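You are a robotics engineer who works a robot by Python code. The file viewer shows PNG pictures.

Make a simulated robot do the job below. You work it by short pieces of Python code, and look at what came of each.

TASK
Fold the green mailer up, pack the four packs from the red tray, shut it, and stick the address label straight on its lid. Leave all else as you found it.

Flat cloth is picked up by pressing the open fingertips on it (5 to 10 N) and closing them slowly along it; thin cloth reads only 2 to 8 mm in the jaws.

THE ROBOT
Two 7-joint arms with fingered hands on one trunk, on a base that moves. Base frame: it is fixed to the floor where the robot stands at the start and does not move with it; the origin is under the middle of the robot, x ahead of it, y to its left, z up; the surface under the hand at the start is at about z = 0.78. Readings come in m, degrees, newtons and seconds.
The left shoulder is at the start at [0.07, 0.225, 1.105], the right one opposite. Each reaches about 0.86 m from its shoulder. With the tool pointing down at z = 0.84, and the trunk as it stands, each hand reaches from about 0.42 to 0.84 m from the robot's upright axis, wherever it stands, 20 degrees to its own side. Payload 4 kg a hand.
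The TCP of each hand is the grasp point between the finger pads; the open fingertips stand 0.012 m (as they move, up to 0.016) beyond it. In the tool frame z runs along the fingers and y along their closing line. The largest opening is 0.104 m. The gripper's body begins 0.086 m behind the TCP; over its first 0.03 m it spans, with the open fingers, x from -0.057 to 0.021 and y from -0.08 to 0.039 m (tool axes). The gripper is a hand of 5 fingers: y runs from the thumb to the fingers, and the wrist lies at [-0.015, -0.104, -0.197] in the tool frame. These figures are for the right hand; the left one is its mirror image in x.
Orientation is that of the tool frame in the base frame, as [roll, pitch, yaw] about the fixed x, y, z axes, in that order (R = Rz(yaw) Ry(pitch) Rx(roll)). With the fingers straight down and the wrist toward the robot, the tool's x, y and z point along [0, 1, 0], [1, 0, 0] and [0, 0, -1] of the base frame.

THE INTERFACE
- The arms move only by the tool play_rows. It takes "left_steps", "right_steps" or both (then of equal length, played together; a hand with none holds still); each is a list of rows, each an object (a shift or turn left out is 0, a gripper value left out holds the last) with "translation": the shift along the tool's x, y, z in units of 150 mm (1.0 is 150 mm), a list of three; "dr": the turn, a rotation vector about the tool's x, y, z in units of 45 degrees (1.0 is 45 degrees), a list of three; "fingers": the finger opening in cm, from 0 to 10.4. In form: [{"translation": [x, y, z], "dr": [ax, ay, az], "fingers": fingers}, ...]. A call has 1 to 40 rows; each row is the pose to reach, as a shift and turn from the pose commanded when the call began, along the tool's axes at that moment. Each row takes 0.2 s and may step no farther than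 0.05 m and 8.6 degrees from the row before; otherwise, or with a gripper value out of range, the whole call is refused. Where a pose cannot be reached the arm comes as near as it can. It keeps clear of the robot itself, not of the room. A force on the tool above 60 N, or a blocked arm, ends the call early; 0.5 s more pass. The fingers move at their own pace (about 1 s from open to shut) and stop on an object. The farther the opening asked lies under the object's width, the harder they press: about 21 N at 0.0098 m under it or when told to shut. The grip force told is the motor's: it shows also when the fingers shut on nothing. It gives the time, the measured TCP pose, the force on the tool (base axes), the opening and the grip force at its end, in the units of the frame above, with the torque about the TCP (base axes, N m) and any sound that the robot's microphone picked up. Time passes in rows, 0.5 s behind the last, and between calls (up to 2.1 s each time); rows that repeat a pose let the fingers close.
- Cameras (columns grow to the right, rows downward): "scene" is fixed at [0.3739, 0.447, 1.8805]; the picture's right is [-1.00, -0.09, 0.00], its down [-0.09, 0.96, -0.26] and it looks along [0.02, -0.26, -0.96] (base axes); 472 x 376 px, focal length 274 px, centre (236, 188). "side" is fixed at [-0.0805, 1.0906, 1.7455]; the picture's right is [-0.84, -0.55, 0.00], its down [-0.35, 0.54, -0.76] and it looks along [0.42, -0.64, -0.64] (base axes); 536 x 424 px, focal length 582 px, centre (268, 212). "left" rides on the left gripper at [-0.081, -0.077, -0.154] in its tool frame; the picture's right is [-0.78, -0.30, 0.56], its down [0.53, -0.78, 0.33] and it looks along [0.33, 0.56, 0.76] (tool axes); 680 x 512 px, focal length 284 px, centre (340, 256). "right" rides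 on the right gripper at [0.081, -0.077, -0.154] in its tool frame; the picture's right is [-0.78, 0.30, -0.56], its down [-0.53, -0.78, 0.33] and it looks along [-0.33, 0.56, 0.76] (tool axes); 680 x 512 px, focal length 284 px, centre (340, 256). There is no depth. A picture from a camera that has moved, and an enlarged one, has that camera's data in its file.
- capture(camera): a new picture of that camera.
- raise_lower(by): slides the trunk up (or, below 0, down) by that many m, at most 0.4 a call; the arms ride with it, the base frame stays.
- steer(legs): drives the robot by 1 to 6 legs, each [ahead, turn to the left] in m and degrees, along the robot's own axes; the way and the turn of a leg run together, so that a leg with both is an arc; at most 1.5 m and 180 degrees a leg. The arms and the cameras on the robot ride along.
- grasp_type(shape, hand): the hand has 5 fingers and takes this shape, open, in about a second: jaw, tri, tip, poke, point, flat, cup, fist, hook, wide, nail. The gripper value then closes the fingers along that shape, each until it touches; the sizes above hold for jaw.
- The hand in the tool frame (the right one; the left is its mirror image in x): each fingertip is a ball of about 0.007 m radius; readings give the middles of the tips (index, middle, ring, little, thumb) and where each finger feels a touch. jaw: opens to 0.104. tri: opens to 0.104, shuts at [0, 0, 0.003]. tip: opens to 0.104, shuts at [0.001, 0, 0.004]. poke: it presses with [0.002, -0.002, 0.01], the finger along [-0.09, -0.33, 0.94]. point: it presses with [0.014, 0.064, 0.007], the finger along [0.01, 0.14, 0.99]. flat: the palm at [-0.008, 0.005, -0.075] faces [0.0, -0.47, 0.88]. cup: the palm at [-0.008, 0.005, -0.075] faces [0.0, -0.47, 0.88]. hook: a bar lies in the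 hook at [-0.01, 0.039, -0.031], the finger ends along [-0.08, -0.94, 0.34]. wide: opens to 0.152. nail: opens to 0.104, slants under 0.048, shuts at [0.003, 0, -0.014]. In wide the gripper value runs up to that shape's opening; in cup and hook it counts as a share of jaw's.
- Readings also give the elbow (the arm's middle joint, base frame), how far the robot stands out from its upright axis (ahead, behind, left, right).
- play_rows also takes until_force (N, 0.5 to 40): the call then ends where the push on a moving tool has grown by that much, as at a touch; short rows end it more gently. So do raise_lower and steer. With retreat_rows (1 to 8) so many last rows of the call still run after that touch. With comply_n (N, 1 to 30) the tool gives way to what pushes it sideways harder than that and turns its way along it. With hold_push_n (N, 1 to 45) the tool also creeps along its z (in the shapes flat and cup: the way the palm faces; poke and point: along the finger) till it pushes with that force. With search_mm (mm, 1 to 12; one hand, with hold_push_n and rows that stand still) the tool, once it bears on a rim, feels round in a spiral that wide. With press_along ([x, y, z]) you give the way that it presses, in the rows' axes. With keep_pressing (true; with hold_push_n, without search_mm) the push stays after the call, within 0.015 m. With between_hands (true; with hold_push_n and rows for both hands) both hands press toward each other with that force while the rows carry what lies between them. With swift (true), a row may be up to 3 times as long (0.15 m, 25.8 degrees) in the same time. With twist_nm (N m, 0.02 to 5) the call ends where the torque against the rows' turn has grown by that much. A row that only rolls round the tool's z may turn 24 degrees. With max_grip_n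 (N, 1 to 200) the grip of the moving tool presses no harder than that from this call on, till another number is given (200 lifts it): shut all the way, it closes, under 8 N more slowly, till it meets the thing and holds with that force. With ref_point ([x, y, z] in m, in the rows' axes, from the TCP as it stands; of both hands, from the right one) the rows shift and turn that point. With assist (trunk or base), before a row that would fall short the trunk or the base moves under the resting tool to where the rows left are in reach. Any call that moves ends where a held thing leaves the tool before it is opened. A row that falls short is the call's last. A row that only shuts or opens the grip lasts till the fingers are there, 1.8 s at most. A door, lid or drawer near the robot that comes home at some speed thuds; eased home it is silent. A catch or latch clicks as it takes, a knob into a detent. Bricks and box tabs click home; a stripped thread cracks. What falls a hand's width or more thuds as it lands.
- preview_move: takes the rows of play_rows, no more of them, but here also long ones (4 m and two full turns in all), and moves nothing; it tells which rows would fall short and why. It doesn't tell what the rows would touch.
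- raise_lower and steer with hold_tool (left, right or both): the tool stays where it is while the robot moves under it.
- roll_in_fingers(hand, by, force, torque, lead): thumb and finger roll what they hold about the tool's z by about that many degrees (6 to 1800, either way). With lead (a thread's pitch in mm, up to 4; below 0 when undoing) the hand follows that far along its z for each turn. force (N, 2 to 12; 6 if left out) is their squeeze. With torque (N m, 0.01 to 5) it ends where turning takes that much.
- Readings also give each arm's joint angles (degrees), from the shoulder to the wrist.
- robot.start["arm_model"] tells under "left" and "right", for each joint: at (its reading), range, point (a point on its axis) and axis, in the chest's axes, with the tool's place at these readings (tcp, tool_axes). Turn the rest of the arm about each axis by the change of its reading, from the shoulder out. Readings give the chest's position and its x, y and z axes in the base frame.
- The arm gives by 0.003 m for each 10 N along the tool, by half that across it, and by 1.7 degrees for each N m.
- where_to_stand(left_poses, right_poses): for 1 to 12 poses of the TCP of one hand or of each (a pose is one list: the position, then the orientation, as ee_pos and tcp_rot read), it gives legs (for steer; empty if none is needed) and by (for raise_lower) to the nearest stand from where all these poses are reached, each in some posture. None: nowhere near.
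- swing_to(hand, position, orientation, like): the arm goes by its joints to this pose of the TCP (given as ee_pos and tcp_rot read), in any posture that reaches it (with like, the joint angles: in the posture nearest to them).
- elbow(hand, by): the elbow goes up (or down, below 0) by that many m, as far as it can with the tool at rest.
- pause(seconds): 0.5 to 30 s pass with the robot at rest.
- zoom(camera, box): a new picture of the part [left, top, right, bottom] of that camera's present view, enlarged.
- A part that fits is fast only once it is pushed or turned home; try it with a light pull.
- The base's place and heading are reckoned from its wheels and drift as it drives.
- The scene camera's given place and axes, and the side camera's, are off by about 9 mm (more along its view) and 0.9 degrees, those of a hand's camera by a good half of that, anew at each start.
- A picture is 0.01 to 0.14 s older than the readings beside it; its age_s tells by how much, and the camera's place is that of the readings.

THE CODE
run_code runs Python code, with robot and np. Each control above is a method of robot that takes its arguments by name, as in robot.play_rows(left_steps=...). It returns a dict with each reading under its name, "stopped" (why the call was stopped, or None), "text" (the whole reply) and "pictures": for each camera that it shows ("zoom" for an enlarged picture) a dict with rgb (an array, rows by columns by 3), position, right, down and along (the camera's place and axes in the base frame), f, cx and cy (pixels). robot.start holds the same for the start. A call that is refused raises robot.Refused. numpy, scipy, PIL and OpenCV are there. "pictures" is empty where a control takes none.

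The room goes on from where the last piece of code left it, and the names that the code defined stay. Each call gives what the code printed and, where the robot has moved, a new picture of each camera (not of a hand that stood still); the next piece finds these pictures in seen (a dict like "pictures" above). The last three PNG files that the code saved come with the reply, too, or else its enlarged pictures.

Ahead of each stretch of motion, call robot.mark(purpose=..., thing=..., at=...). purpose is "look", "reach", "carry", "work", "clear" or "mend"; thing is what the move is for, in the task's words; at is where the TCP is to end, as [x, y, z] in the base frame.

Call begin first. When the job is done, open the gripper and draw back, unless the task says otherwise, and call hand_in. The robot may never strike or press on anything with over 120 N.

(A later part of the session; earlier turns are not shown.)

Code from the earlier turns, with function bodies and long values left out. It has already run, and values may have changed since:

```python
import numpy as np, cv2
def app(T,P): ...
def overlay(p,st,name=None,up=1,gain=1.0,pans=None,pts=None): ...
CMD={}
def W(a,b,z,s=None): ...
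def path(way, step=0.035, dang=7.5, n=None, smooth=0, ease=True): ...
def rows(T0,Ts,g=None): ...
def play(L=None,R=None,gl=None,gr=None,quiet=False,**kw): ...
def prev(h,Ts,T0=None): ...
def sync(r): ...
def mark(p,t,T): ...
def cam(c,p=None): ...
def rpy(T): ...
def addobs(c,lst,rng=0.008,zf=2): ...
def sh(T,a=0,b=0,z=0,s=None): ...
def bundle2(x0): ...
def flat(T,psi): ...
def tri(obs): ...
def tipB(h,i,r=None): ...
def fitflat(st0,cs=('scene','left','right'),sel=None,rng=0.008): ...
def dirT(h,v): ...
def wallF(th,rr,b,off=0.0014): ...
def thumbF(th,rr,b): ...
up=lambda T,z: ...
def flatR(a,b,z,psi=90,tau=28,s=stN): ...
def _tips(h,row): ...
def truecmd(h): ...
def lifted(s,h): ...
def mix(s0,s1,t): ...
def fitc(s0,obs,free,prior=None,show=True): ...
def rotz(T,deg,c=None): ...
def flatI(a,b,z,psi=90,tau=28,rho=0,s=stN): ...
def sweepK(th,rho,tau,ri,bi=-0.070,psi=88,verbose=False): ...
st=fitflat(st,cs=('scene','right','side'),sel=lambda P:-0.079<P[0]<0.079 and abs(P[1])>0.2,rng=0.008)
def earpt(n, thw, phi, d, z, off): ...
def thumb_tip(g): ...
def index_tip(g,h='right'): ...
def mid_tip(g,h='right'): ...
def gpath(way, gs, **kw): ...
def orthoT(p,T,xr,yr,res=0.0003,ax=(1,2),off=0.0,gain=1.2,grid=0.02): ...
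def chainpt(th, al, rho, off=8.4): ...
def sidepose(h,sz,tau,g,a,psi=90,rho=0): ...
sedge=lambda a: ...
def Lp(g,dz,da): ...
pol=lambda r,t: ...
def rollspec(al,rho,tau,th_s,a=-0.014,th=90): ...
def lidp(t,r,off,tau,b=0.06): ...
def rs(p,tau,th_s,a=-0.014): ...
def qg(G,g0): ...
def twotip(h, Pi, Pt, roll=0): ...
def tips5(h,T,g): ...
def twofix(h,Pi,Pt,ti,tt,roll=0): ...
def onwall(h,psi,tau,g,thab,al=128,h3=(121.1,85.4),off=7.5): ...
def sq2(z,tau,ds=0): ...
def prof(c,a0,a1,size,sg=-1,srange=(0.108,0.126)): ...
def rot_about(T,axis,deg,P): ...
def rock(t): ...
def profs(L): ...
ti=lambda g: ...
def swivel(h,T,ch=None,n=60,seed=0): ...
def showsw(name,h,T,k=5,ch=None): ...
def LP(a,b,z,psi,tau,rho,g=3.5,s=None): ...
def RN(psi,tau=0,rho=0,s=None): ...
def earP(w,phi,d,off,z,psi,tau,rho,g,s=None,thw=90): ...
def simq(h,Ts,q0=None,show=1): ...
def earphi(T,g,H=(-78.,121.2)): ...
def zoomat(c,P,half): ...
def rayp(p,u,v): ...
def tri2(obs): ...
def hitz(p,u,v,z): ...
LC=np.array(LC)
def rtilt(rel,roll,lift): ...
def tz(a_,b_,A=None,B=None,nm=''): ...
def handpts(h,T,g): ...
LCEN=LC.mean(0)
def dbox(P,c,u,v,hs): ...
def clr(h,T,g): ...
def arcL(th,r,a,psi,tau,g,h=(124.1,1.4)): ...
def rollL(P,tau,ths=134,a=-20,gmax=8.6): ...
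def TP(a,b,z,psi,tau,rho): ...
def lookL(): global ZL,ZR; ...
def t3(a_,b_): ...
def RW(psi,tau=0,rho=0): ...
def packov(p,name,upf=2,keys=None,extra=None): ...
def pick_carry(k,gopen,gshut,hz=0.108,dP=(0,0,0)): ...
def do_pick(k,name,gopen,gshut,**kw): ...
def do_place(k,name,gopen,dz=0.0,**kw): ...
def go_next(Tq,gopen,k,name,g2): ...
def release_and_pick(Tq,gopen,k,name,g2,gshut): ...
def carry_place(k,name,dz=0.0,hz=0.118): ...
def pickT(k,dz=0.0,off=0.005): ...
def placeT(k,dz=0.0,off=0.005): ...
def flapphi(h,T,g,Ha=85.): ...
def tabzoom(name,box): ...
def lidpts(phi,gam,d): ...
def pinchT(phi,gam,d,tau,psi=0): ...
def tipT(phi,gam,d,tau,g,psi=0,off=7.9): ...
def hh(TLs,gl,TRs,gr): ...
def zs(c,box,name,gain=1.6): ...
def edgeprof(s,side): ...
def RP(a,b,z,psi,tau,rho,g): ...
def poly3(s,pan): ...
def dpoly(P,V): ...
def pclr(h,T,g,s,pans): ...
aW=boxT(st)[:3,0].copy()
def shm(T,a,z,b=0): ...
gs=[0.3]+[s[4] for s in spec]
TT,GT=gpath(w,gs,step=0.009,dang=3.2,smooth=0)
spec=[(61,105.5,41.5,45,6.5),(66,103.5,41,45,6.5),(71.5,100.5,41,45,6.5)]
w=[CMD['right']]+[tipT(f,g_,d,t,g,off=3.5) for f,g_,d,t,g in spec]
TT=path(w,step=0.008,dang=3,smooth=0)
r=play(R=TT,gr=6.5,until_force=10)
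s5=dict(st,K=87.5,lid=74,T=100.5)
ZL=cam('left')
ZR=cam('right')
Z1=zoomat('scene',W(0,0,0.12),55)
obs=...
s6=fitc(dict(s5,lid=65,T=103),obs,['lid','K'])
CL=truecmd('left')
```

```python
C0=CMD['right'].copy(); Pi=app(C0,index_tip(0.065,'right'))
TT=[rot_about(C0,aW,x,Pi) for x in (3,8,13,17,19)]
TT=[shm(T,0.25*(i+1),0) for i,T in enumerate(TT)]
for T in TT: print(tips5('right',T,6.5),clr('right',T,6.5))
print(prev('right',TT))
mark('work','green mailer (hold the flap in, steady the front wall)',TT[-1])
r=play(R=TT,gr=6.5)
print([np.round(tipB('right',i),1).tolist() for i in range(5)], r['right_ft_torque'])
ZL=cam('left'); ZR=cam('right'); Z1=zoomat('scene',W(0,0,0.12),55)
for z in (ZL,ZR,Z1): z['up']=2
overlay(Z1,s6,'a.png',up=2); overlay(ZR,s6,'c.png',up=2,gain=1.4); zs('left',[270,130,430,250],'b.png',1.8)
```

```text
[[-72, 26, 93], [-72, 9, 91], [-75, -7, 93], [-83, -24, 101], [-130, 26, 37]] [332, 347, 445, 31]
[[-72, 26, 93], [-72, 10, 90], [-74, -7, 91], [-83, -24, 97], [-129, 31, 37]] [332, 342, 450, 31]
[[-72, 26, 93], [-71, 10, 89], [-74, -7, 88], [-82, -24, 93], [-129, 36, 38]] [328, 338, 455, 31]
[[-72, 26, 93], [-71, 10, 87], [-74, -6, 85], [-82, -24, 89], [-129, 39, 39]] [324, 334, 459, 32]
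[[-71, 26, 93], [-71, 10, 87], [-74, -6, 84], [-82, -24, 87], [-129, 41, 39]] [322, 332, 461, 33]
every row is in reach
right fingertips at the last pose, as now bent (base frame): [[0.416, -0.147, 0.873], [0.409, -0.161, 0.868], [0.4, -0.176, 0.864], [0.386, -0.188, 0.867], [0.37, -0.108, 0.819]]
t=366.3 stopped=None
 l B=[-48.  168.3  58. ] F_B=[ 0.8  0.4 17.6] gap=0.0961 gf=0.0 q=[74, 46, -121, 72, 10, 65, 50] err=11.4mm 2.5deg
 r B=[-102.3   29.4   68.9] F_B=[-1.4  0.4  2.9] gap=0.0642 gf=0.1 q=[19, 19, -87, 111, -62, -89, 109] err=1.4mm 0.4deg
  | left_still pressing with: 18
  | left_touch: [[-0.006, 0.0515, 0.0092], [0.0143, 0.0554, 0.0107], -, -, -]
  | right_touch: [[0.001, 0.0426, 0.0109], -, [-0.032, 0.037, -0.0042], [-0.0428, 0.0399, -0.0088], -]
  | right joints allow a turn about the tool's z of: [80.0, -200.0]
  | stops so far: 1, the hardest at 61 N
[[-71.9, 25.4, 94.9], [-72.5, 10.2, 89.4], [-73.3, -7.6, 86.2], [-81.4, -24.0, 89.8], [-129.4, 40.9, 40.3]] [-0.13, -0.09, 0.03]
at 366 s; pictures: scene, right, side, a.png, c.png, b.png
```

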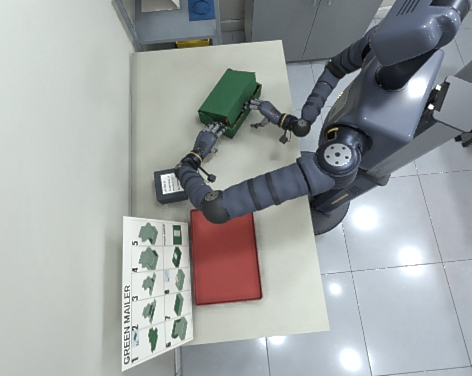

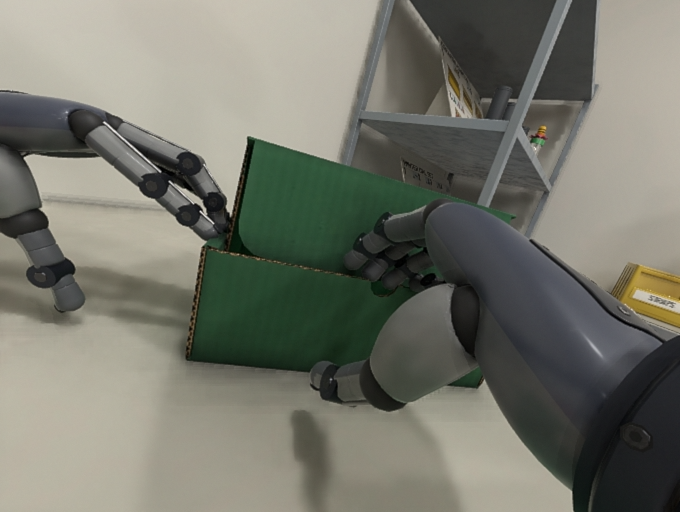

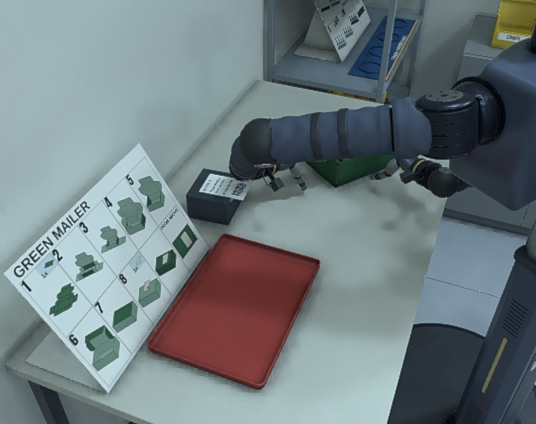

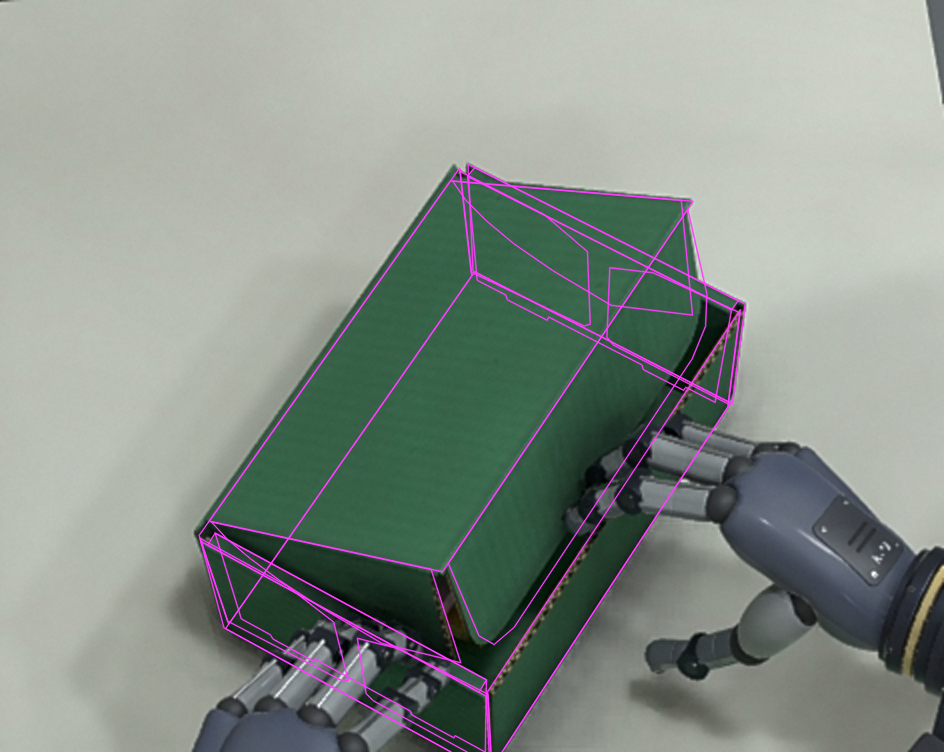

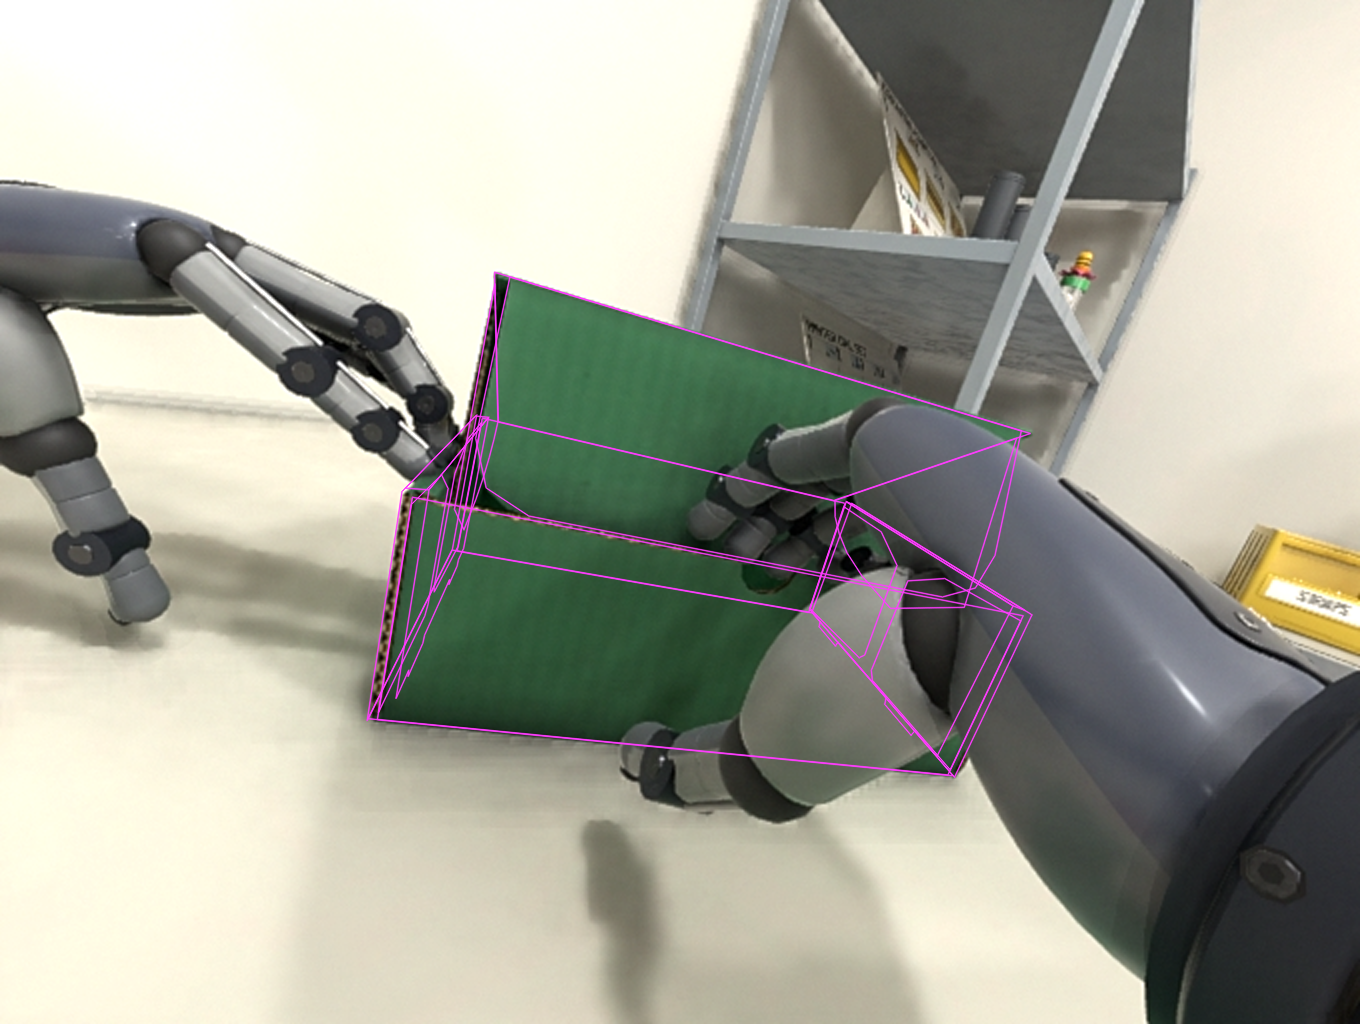

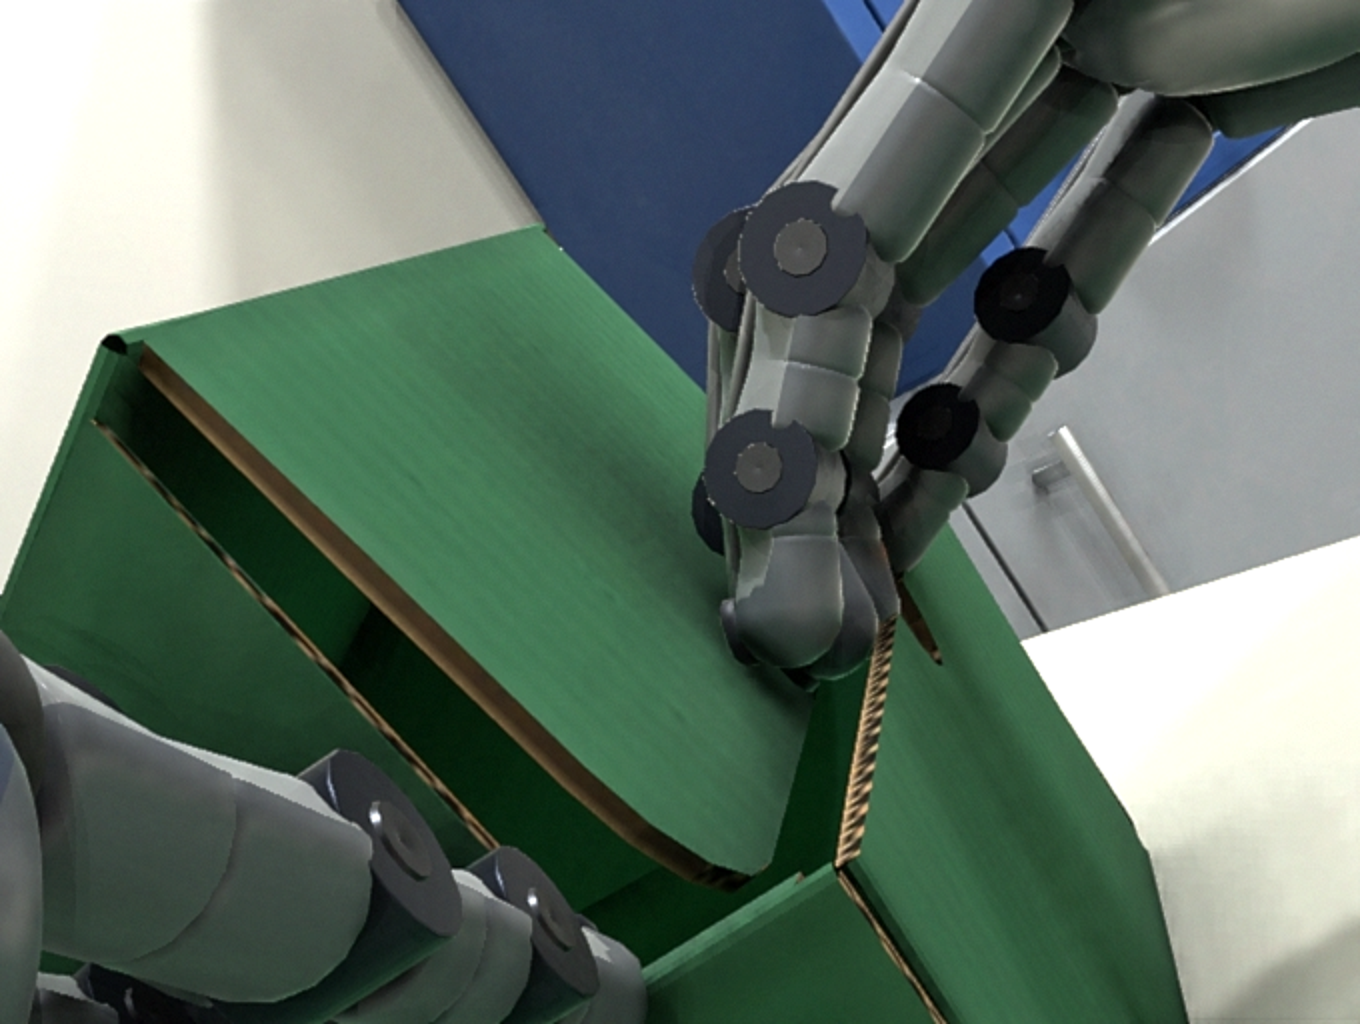

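```python
CMD['left']=truecmd('left')
w=[CMD['left'],LP(-52,130,102,-90,39,-4,9.6),LP(-44,137,140,-90,39,-4,9.6),LP(-38,126,172,-90,39,-4,9.6),LP(-35,92,174,-90,39,-4,9.6),LP(-35,82,162,-90,39,-4,9.6)]
T1=path(w,step=0.026,smooth=1)
T2=path([w[-1],LP(-39,82,148,-90,39,-4,9.6),LP(-44,82,132,-90,39,-4,9.6)],n=4,ease=False)
for T in T1+T2: print(tips5('left',T,9.6),clr('left',T,9.6))
print(prev('left',T1+T2))
mark('work','green mailer (press the lid shut)',T2[-1])
r=play(L=T1+T2,gl=9.6)
print([np.round(tipB('left',i),1).tolist() for i in range(5)])
print([np.round(tipB('right',i),1).tolist() for i in range(5)])
s5=dict(st,K=87.1,lid=74,T=101)
ZL=cam('left'); ZR=cam('right'); Z1=zoomat('scene',W(0,0,0.12),55)
for z in (ZL,ZR,Z1): z['up']=2
overlay(Z1,s5,'a.png',up=2); overlay(ZL,s5,'b.png',up=2,gain=1.4); overlay(ZR,s5,'c.png',up=2,gain=1.4)
```

```text
[[-54, 127, 91], [-37, 127, 89], [-20, 129, 92], [-4, 136, 102], [-52, 214, 21]] [21, 23, 144, 15]
[[-50, 132, 113], [-33, 132, 112], [-16, 134, 115], [0, 141, 124], [-48, 219, 44]] [44, 45, 146, 38]
[[-45, 135, 136], [-28, 134, 135], [-12, 137, 138], [5, 144, 147], [-44, 222, 67]] [67, 68, 150, 61]
[[-41, 131, 159], [-24, 130, 158], [-7, 133, 160], [9, 140, 170], [-39, 217, 89]] [90, 91, 161, 83]
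[[-37, 114, 173], [-20, 114, 172], [-4, 116, 174], [13, 123, 184], [-36, 201, 103]] [104, 105, 181, 97]
[[-35, 91, 171], [-18, 90, 170], [-2, 93, 173], [14, 100, 182], [-34, 178, 102]] [103, 105, 203, 96]
[[-35, 82, 162], [-18, 82, 161], [-2, 84, 164], [14, 91, 173], [-34, 169, 93]] [95, 96, 209, 86]
[[-37, 82, 155], [-20, 82, 153], [-4, 84, 156], [12, 91, 166], [-36, 169, 85]] [87, 89, 207, 79]
[[-40, 82, 147], [-23, 82, 146], [-6, 84, 149], [10, 91, 158], [-38, 169, 78]] [80, 82, 204, 71]
[[-42, 82, 140], [-25, 82, 138], [-8, 84, 141], [8, 91, 151], [-40, 169, 70]] [72, 76, 202, 64]
[[-44, 82, 132], [-27, 82, 131], [-11, 84, 134], [5, 91, 143], [-43, 169, 63]] [65, 69, 200, 56]
every row is in reach
left fingertips at the last pose, as now bent (base frame): [[0.465, -0.105, 0.909], [0.48, -0.115, 0.911], [0.495, -0.12, 0.913], [0.516, -0.116, 0.925], [0.502, -0.03, 0.843]]
t=369.0 stopped=None
 l B=[-41.9 126.7 101.9] F_B=[ 0.4 -2.   3.3] gap=0.0961 gf=0.1 q=[81, 47, -121, 82, 8, 56, 57] err=2.5mm 0.4deg
 r B=[-100.2   29.8   68.6] F_B=[-3.5 -0.5  5.8] gap=0.0631 gf=0.1 q=[20, 19, -87, 111, -62, -89, 108] err=2.2mm 0.7deg
  | left_touch: [[-0.0082, 0.0501, 0.0079], -, -, -, -]
  | right_touch: [[0.0013, 0.0406, 0.0112], [-0.0138, 0.044, 0.0081], [-0.0304, 0.0371, -0.0031], [-0.0422, 0.0382, -0.008], -]
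  | left joints allow a turn about the tool's z of: [360.0, -260.0]
  | stops so far: 1, the hardest at 61 N
[[-45.6, 83.7, 132.6], [-29.0, 81.1, 132.6], [-13.1, 83.3, 135.4], [4.0, 96.6, 146.9], [-44.8, 167.1, 65.0]]
[[-71.1, 26.1, 93.7], [-70.5, 10.7, 87.8], [-71.0, -6.4, 84.0], [-80.9, -21.1, 86.0], [-127.2, 41.4, 39.9]]
at 369 s; pictures: scene, left, side, a.png, b.png, c.png
```

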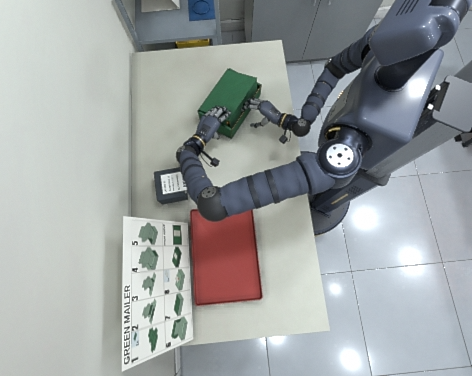

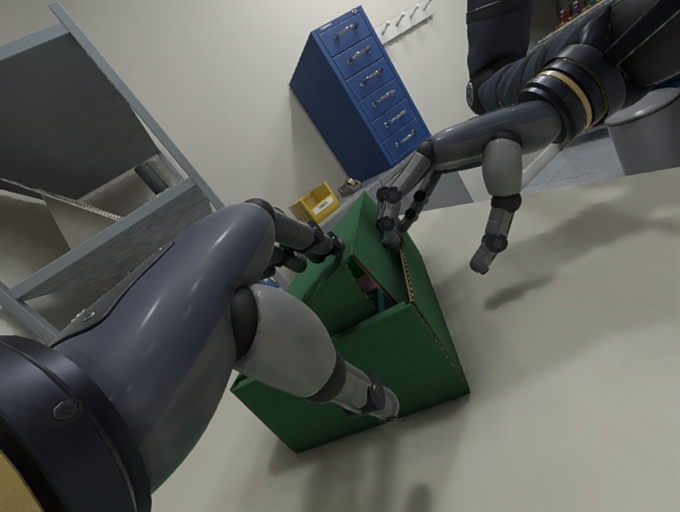

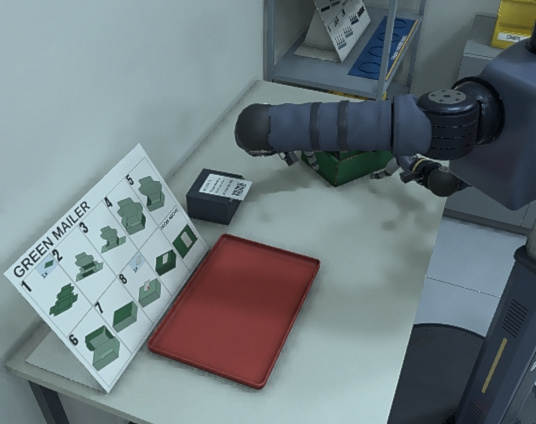

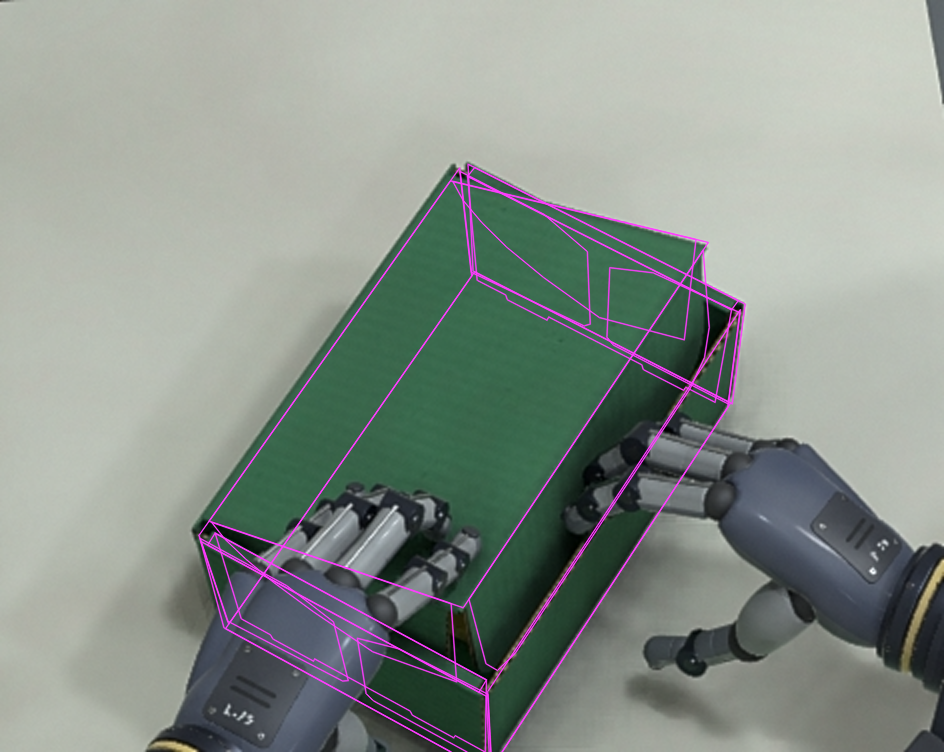

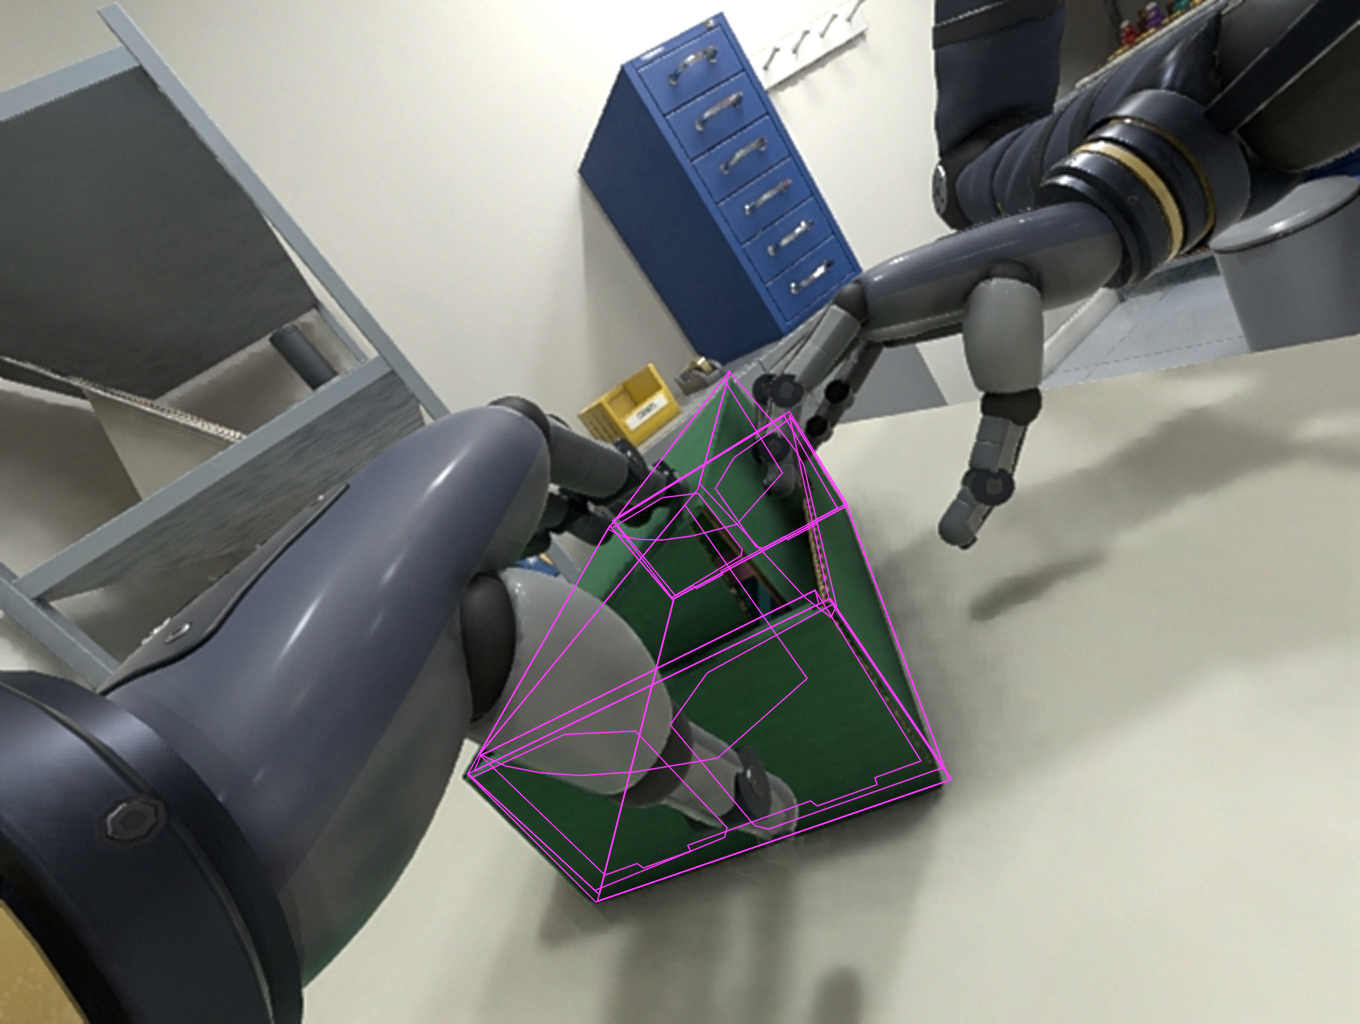

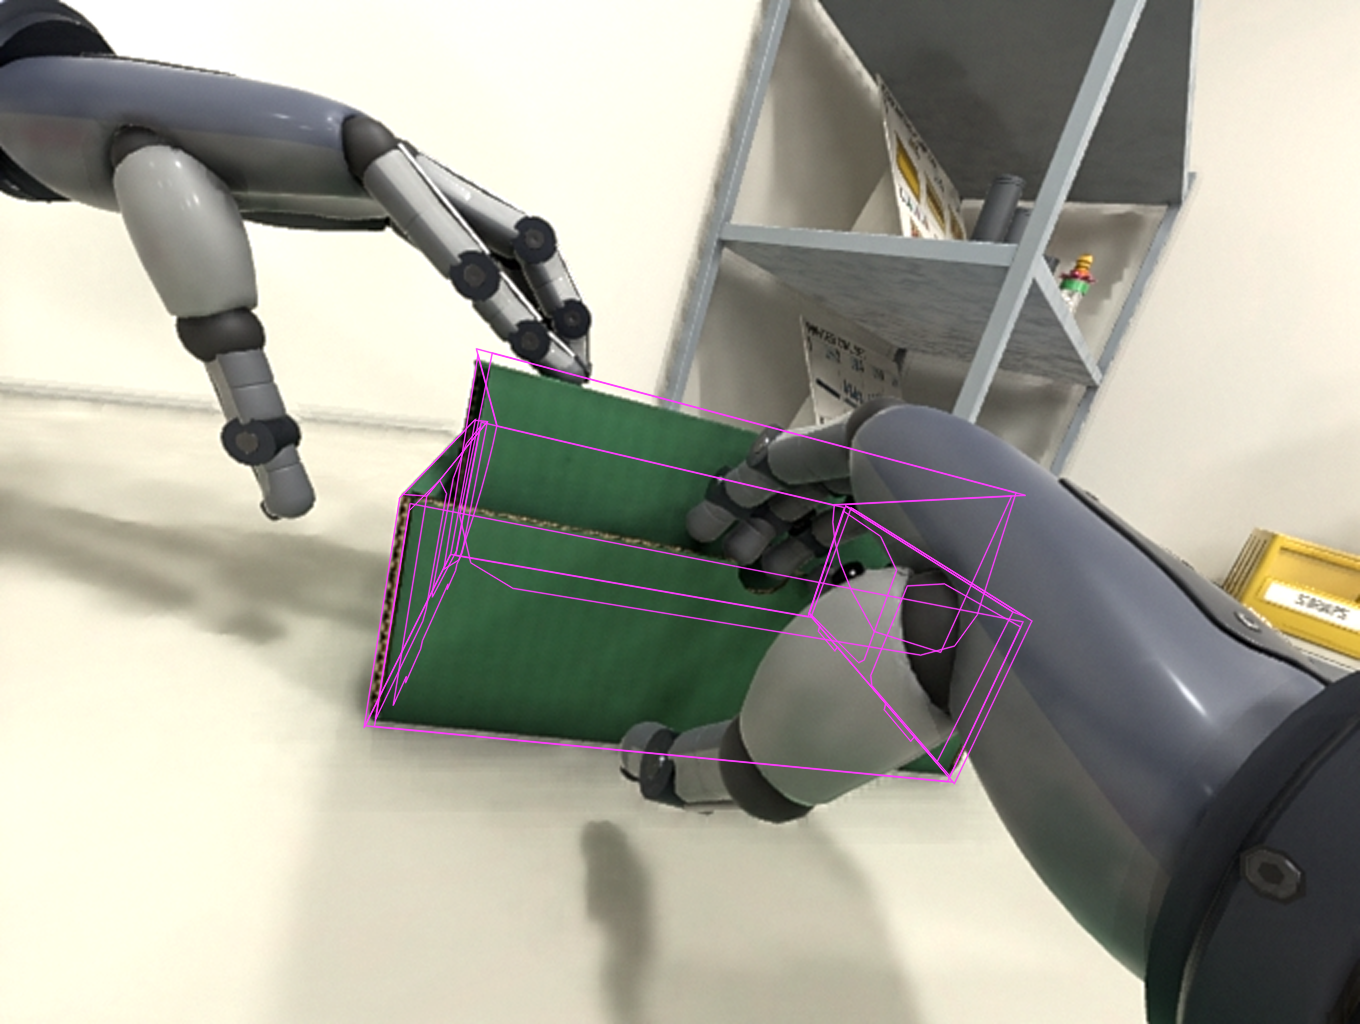

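```python
C0=CMD['right'].copy()
TRr=path([C0,shm(C0,-1.5,10),shm(C0,-12,20),shm(C0,-36,27)],n=10,ease=False)
TLl=path([CMD['left'],LP(-50,82,110,-90,39,-4,9.6),LP(-54,82,84,-90,39,-4,9.6)],n=10,ease=False)
mark('work','green mailer (press the lid shut)',TLl[-1])
r=play(L=TLl,R=TRr,gl=9.6,gr=6.5,until_force=12)
print([np.round(tipB('left',i),1).tolist() for i in range(5)])
s5=dict(st,K=87.5,lid=92.5,T=90)
ZL=cam('left'); ZR=cam('right'); Z1=zoomat('scene',W(0,0,0.12),55)
for z in (ZL,ZR,Z1): z['up']=2
overlay(Z1,s5,'a.png',up=2); overlay(ZL,s5,'b.png',up=2,gain=1.4); overlay(ZR,s5,'c.png',up=2,gain=1.4)
```

```text
t=372.4 stopped=None
 l B=[-49.4 127.1  55.5] F_B=[0.8 0.4 7.2] gap=0.0965 gf=0.0 q=[74, 44, -119, 77, 9, 57, 52] err=3.5mm 0.8deg
 r B=[-136.8   30.8   94.6] F_B=[-0.2  0.4  0.5] gap=0.0643 gf=0.1 q=[16, 18, -88, 118, -66, -93, 103] err=1.6mm 0.2deg
  | left_touch: [[-0.0049, 0.0515, 0.0078], [0.0123, 0.0527, 0.0082], [0.0275, 0.0523, 0.0054], -, -]
  | left joints allow a turn about the tool's z of: [360.0, -230.0]
  | right joints allow a turn about the tool's z of: [70.0, -180.0]
  | stops so far: 1, the hardest at 61 N
[[-53.2, 82.5, 86.8], [-36.8, 81.0, 87.5], [-19.6, 83.6, 89.6], [-3.7, 97.2, 100.9], [-52.0, 167.2, 18.3]]
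at 372 s; pictures: scene, right, left, side, a.png, b.png, c.png
```

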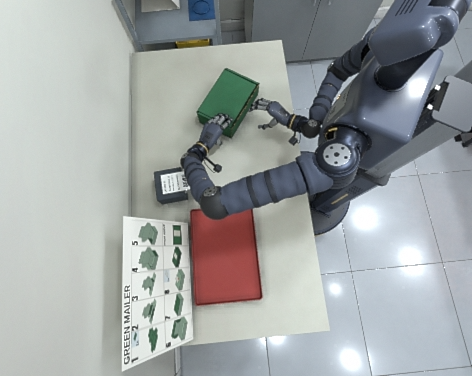

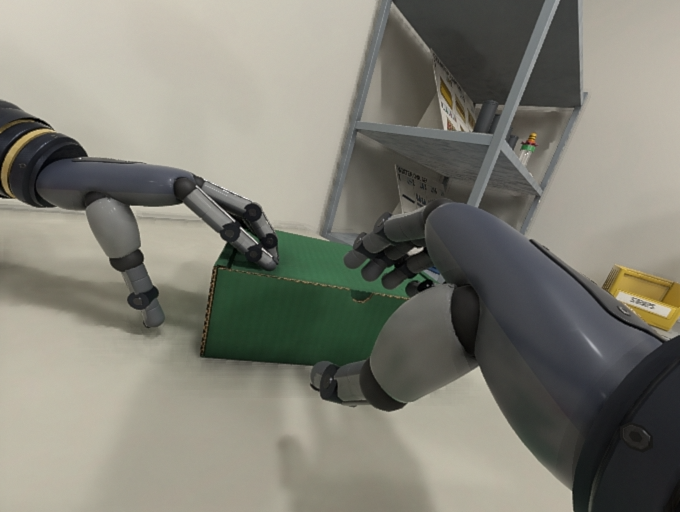

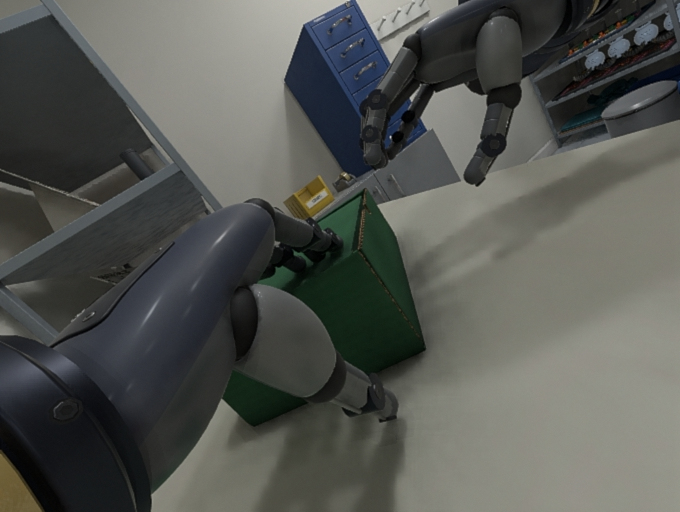

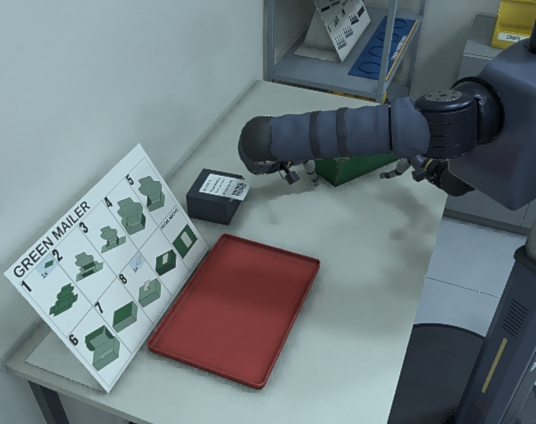

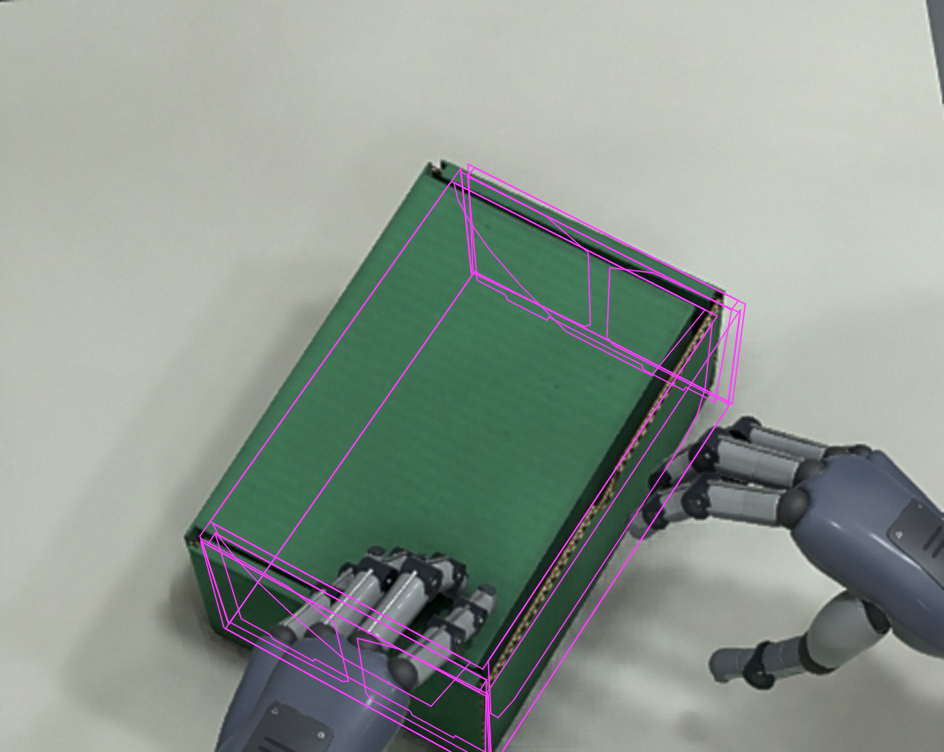

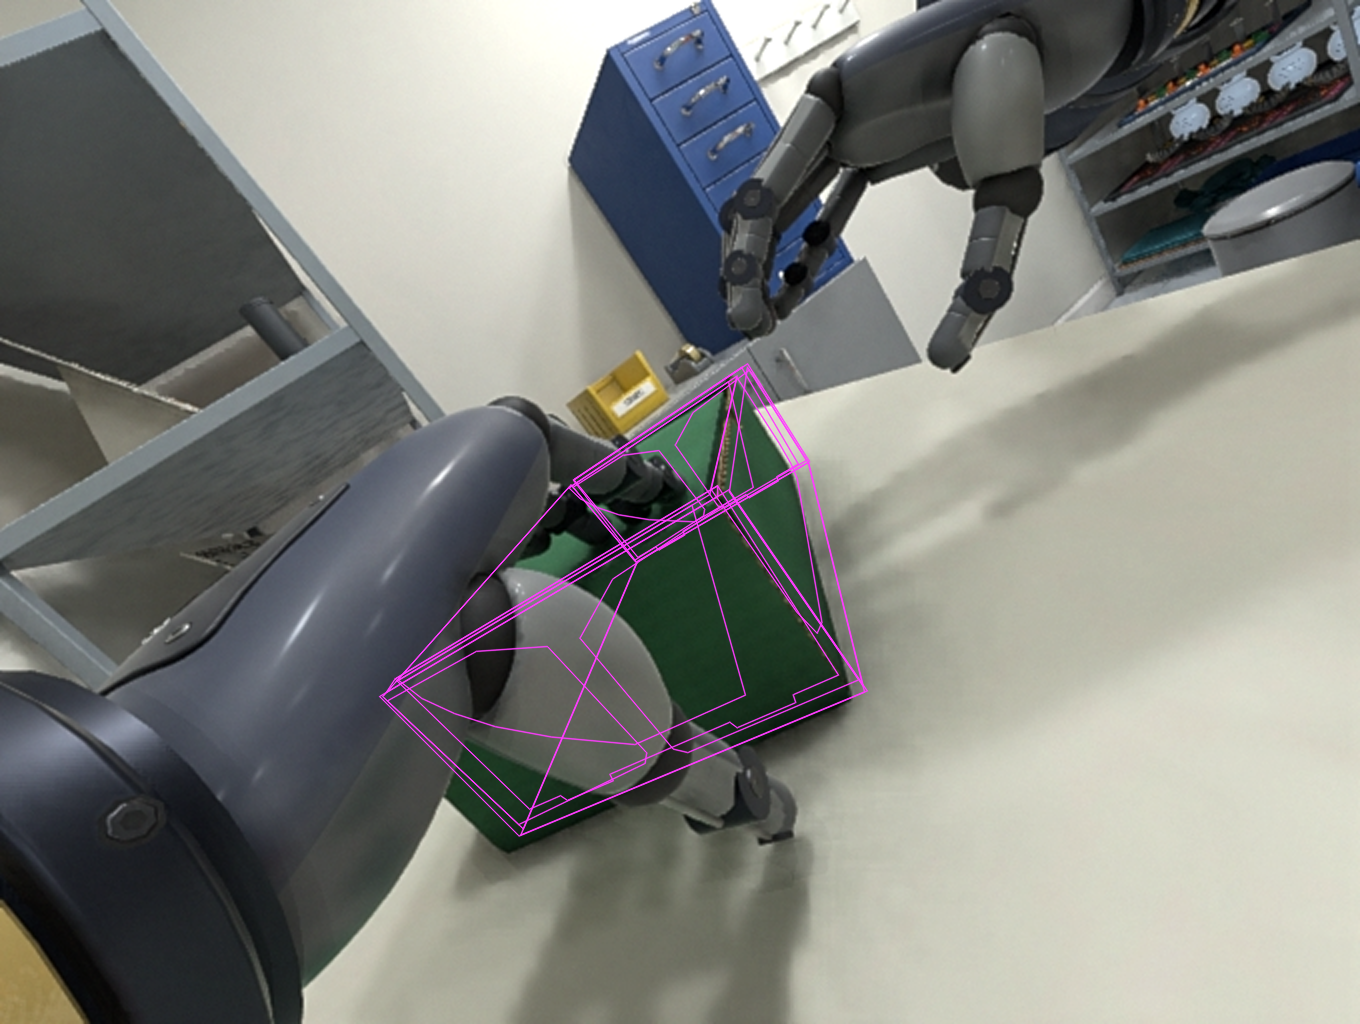

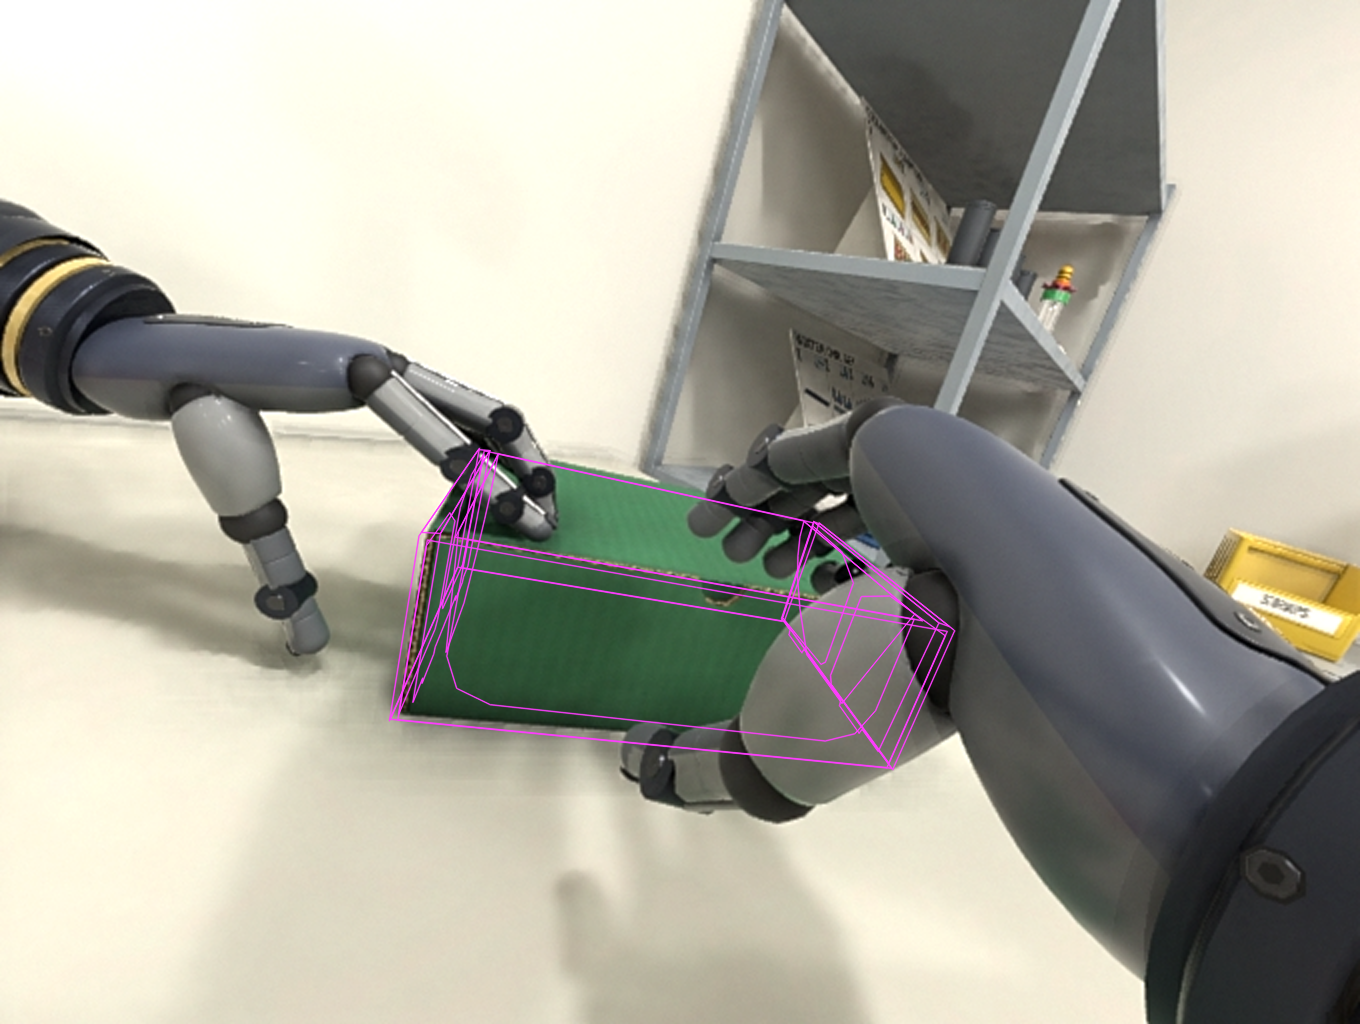

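```python
obs=[(Z1,724,294,'F',(-162.4,-121.2)),(Z1,443,161,'oR',(80.4,-208.6)),(Z1,184,539,'oL',(80.4,208.6)),(Z1,431,163,'K',(162.4,-121.2)),
(ZL,848,697,'oL',(-80.4,124.1)),(ZL,510,853,'oL',(80.4,124.1)),(ZL,734,386,'F',(-162.4,-121.2)),(ZL,798,478,'oR',(-80.4,-124.1)),(ZR,403,714,'oL',(-80.4,124.1)),(ZR,428,533,'oL',(-80.4,208.6))]
s6=fitc(s5,obs,['x','y','yaw','K'])
p=zoomat('side',LCEN,45); overlay(p,s6,'a.png',up=2,gain=1.2,pans=[],pts=list(LC))
p=zoomat('scene',LCEN,28); overlay(p,s6,'b.png',up=2,gain=1.0,pans=[],pts=list(LC))
zs('side',[95,215,215,325],'c.png',1.0)
```

```text
{'x': (0.4786, 0.0008), 'y': (-0.2046, 0.0008), 'yaw': (-23.5, 0.3), 'K': (86.1, 1.4)} res mm [3.6 1.1 2.3 0.4 0.1 2.7 5.1 5.9 2.  0.3]
at 372 s; pictures: a.png, b.png, c.png
```

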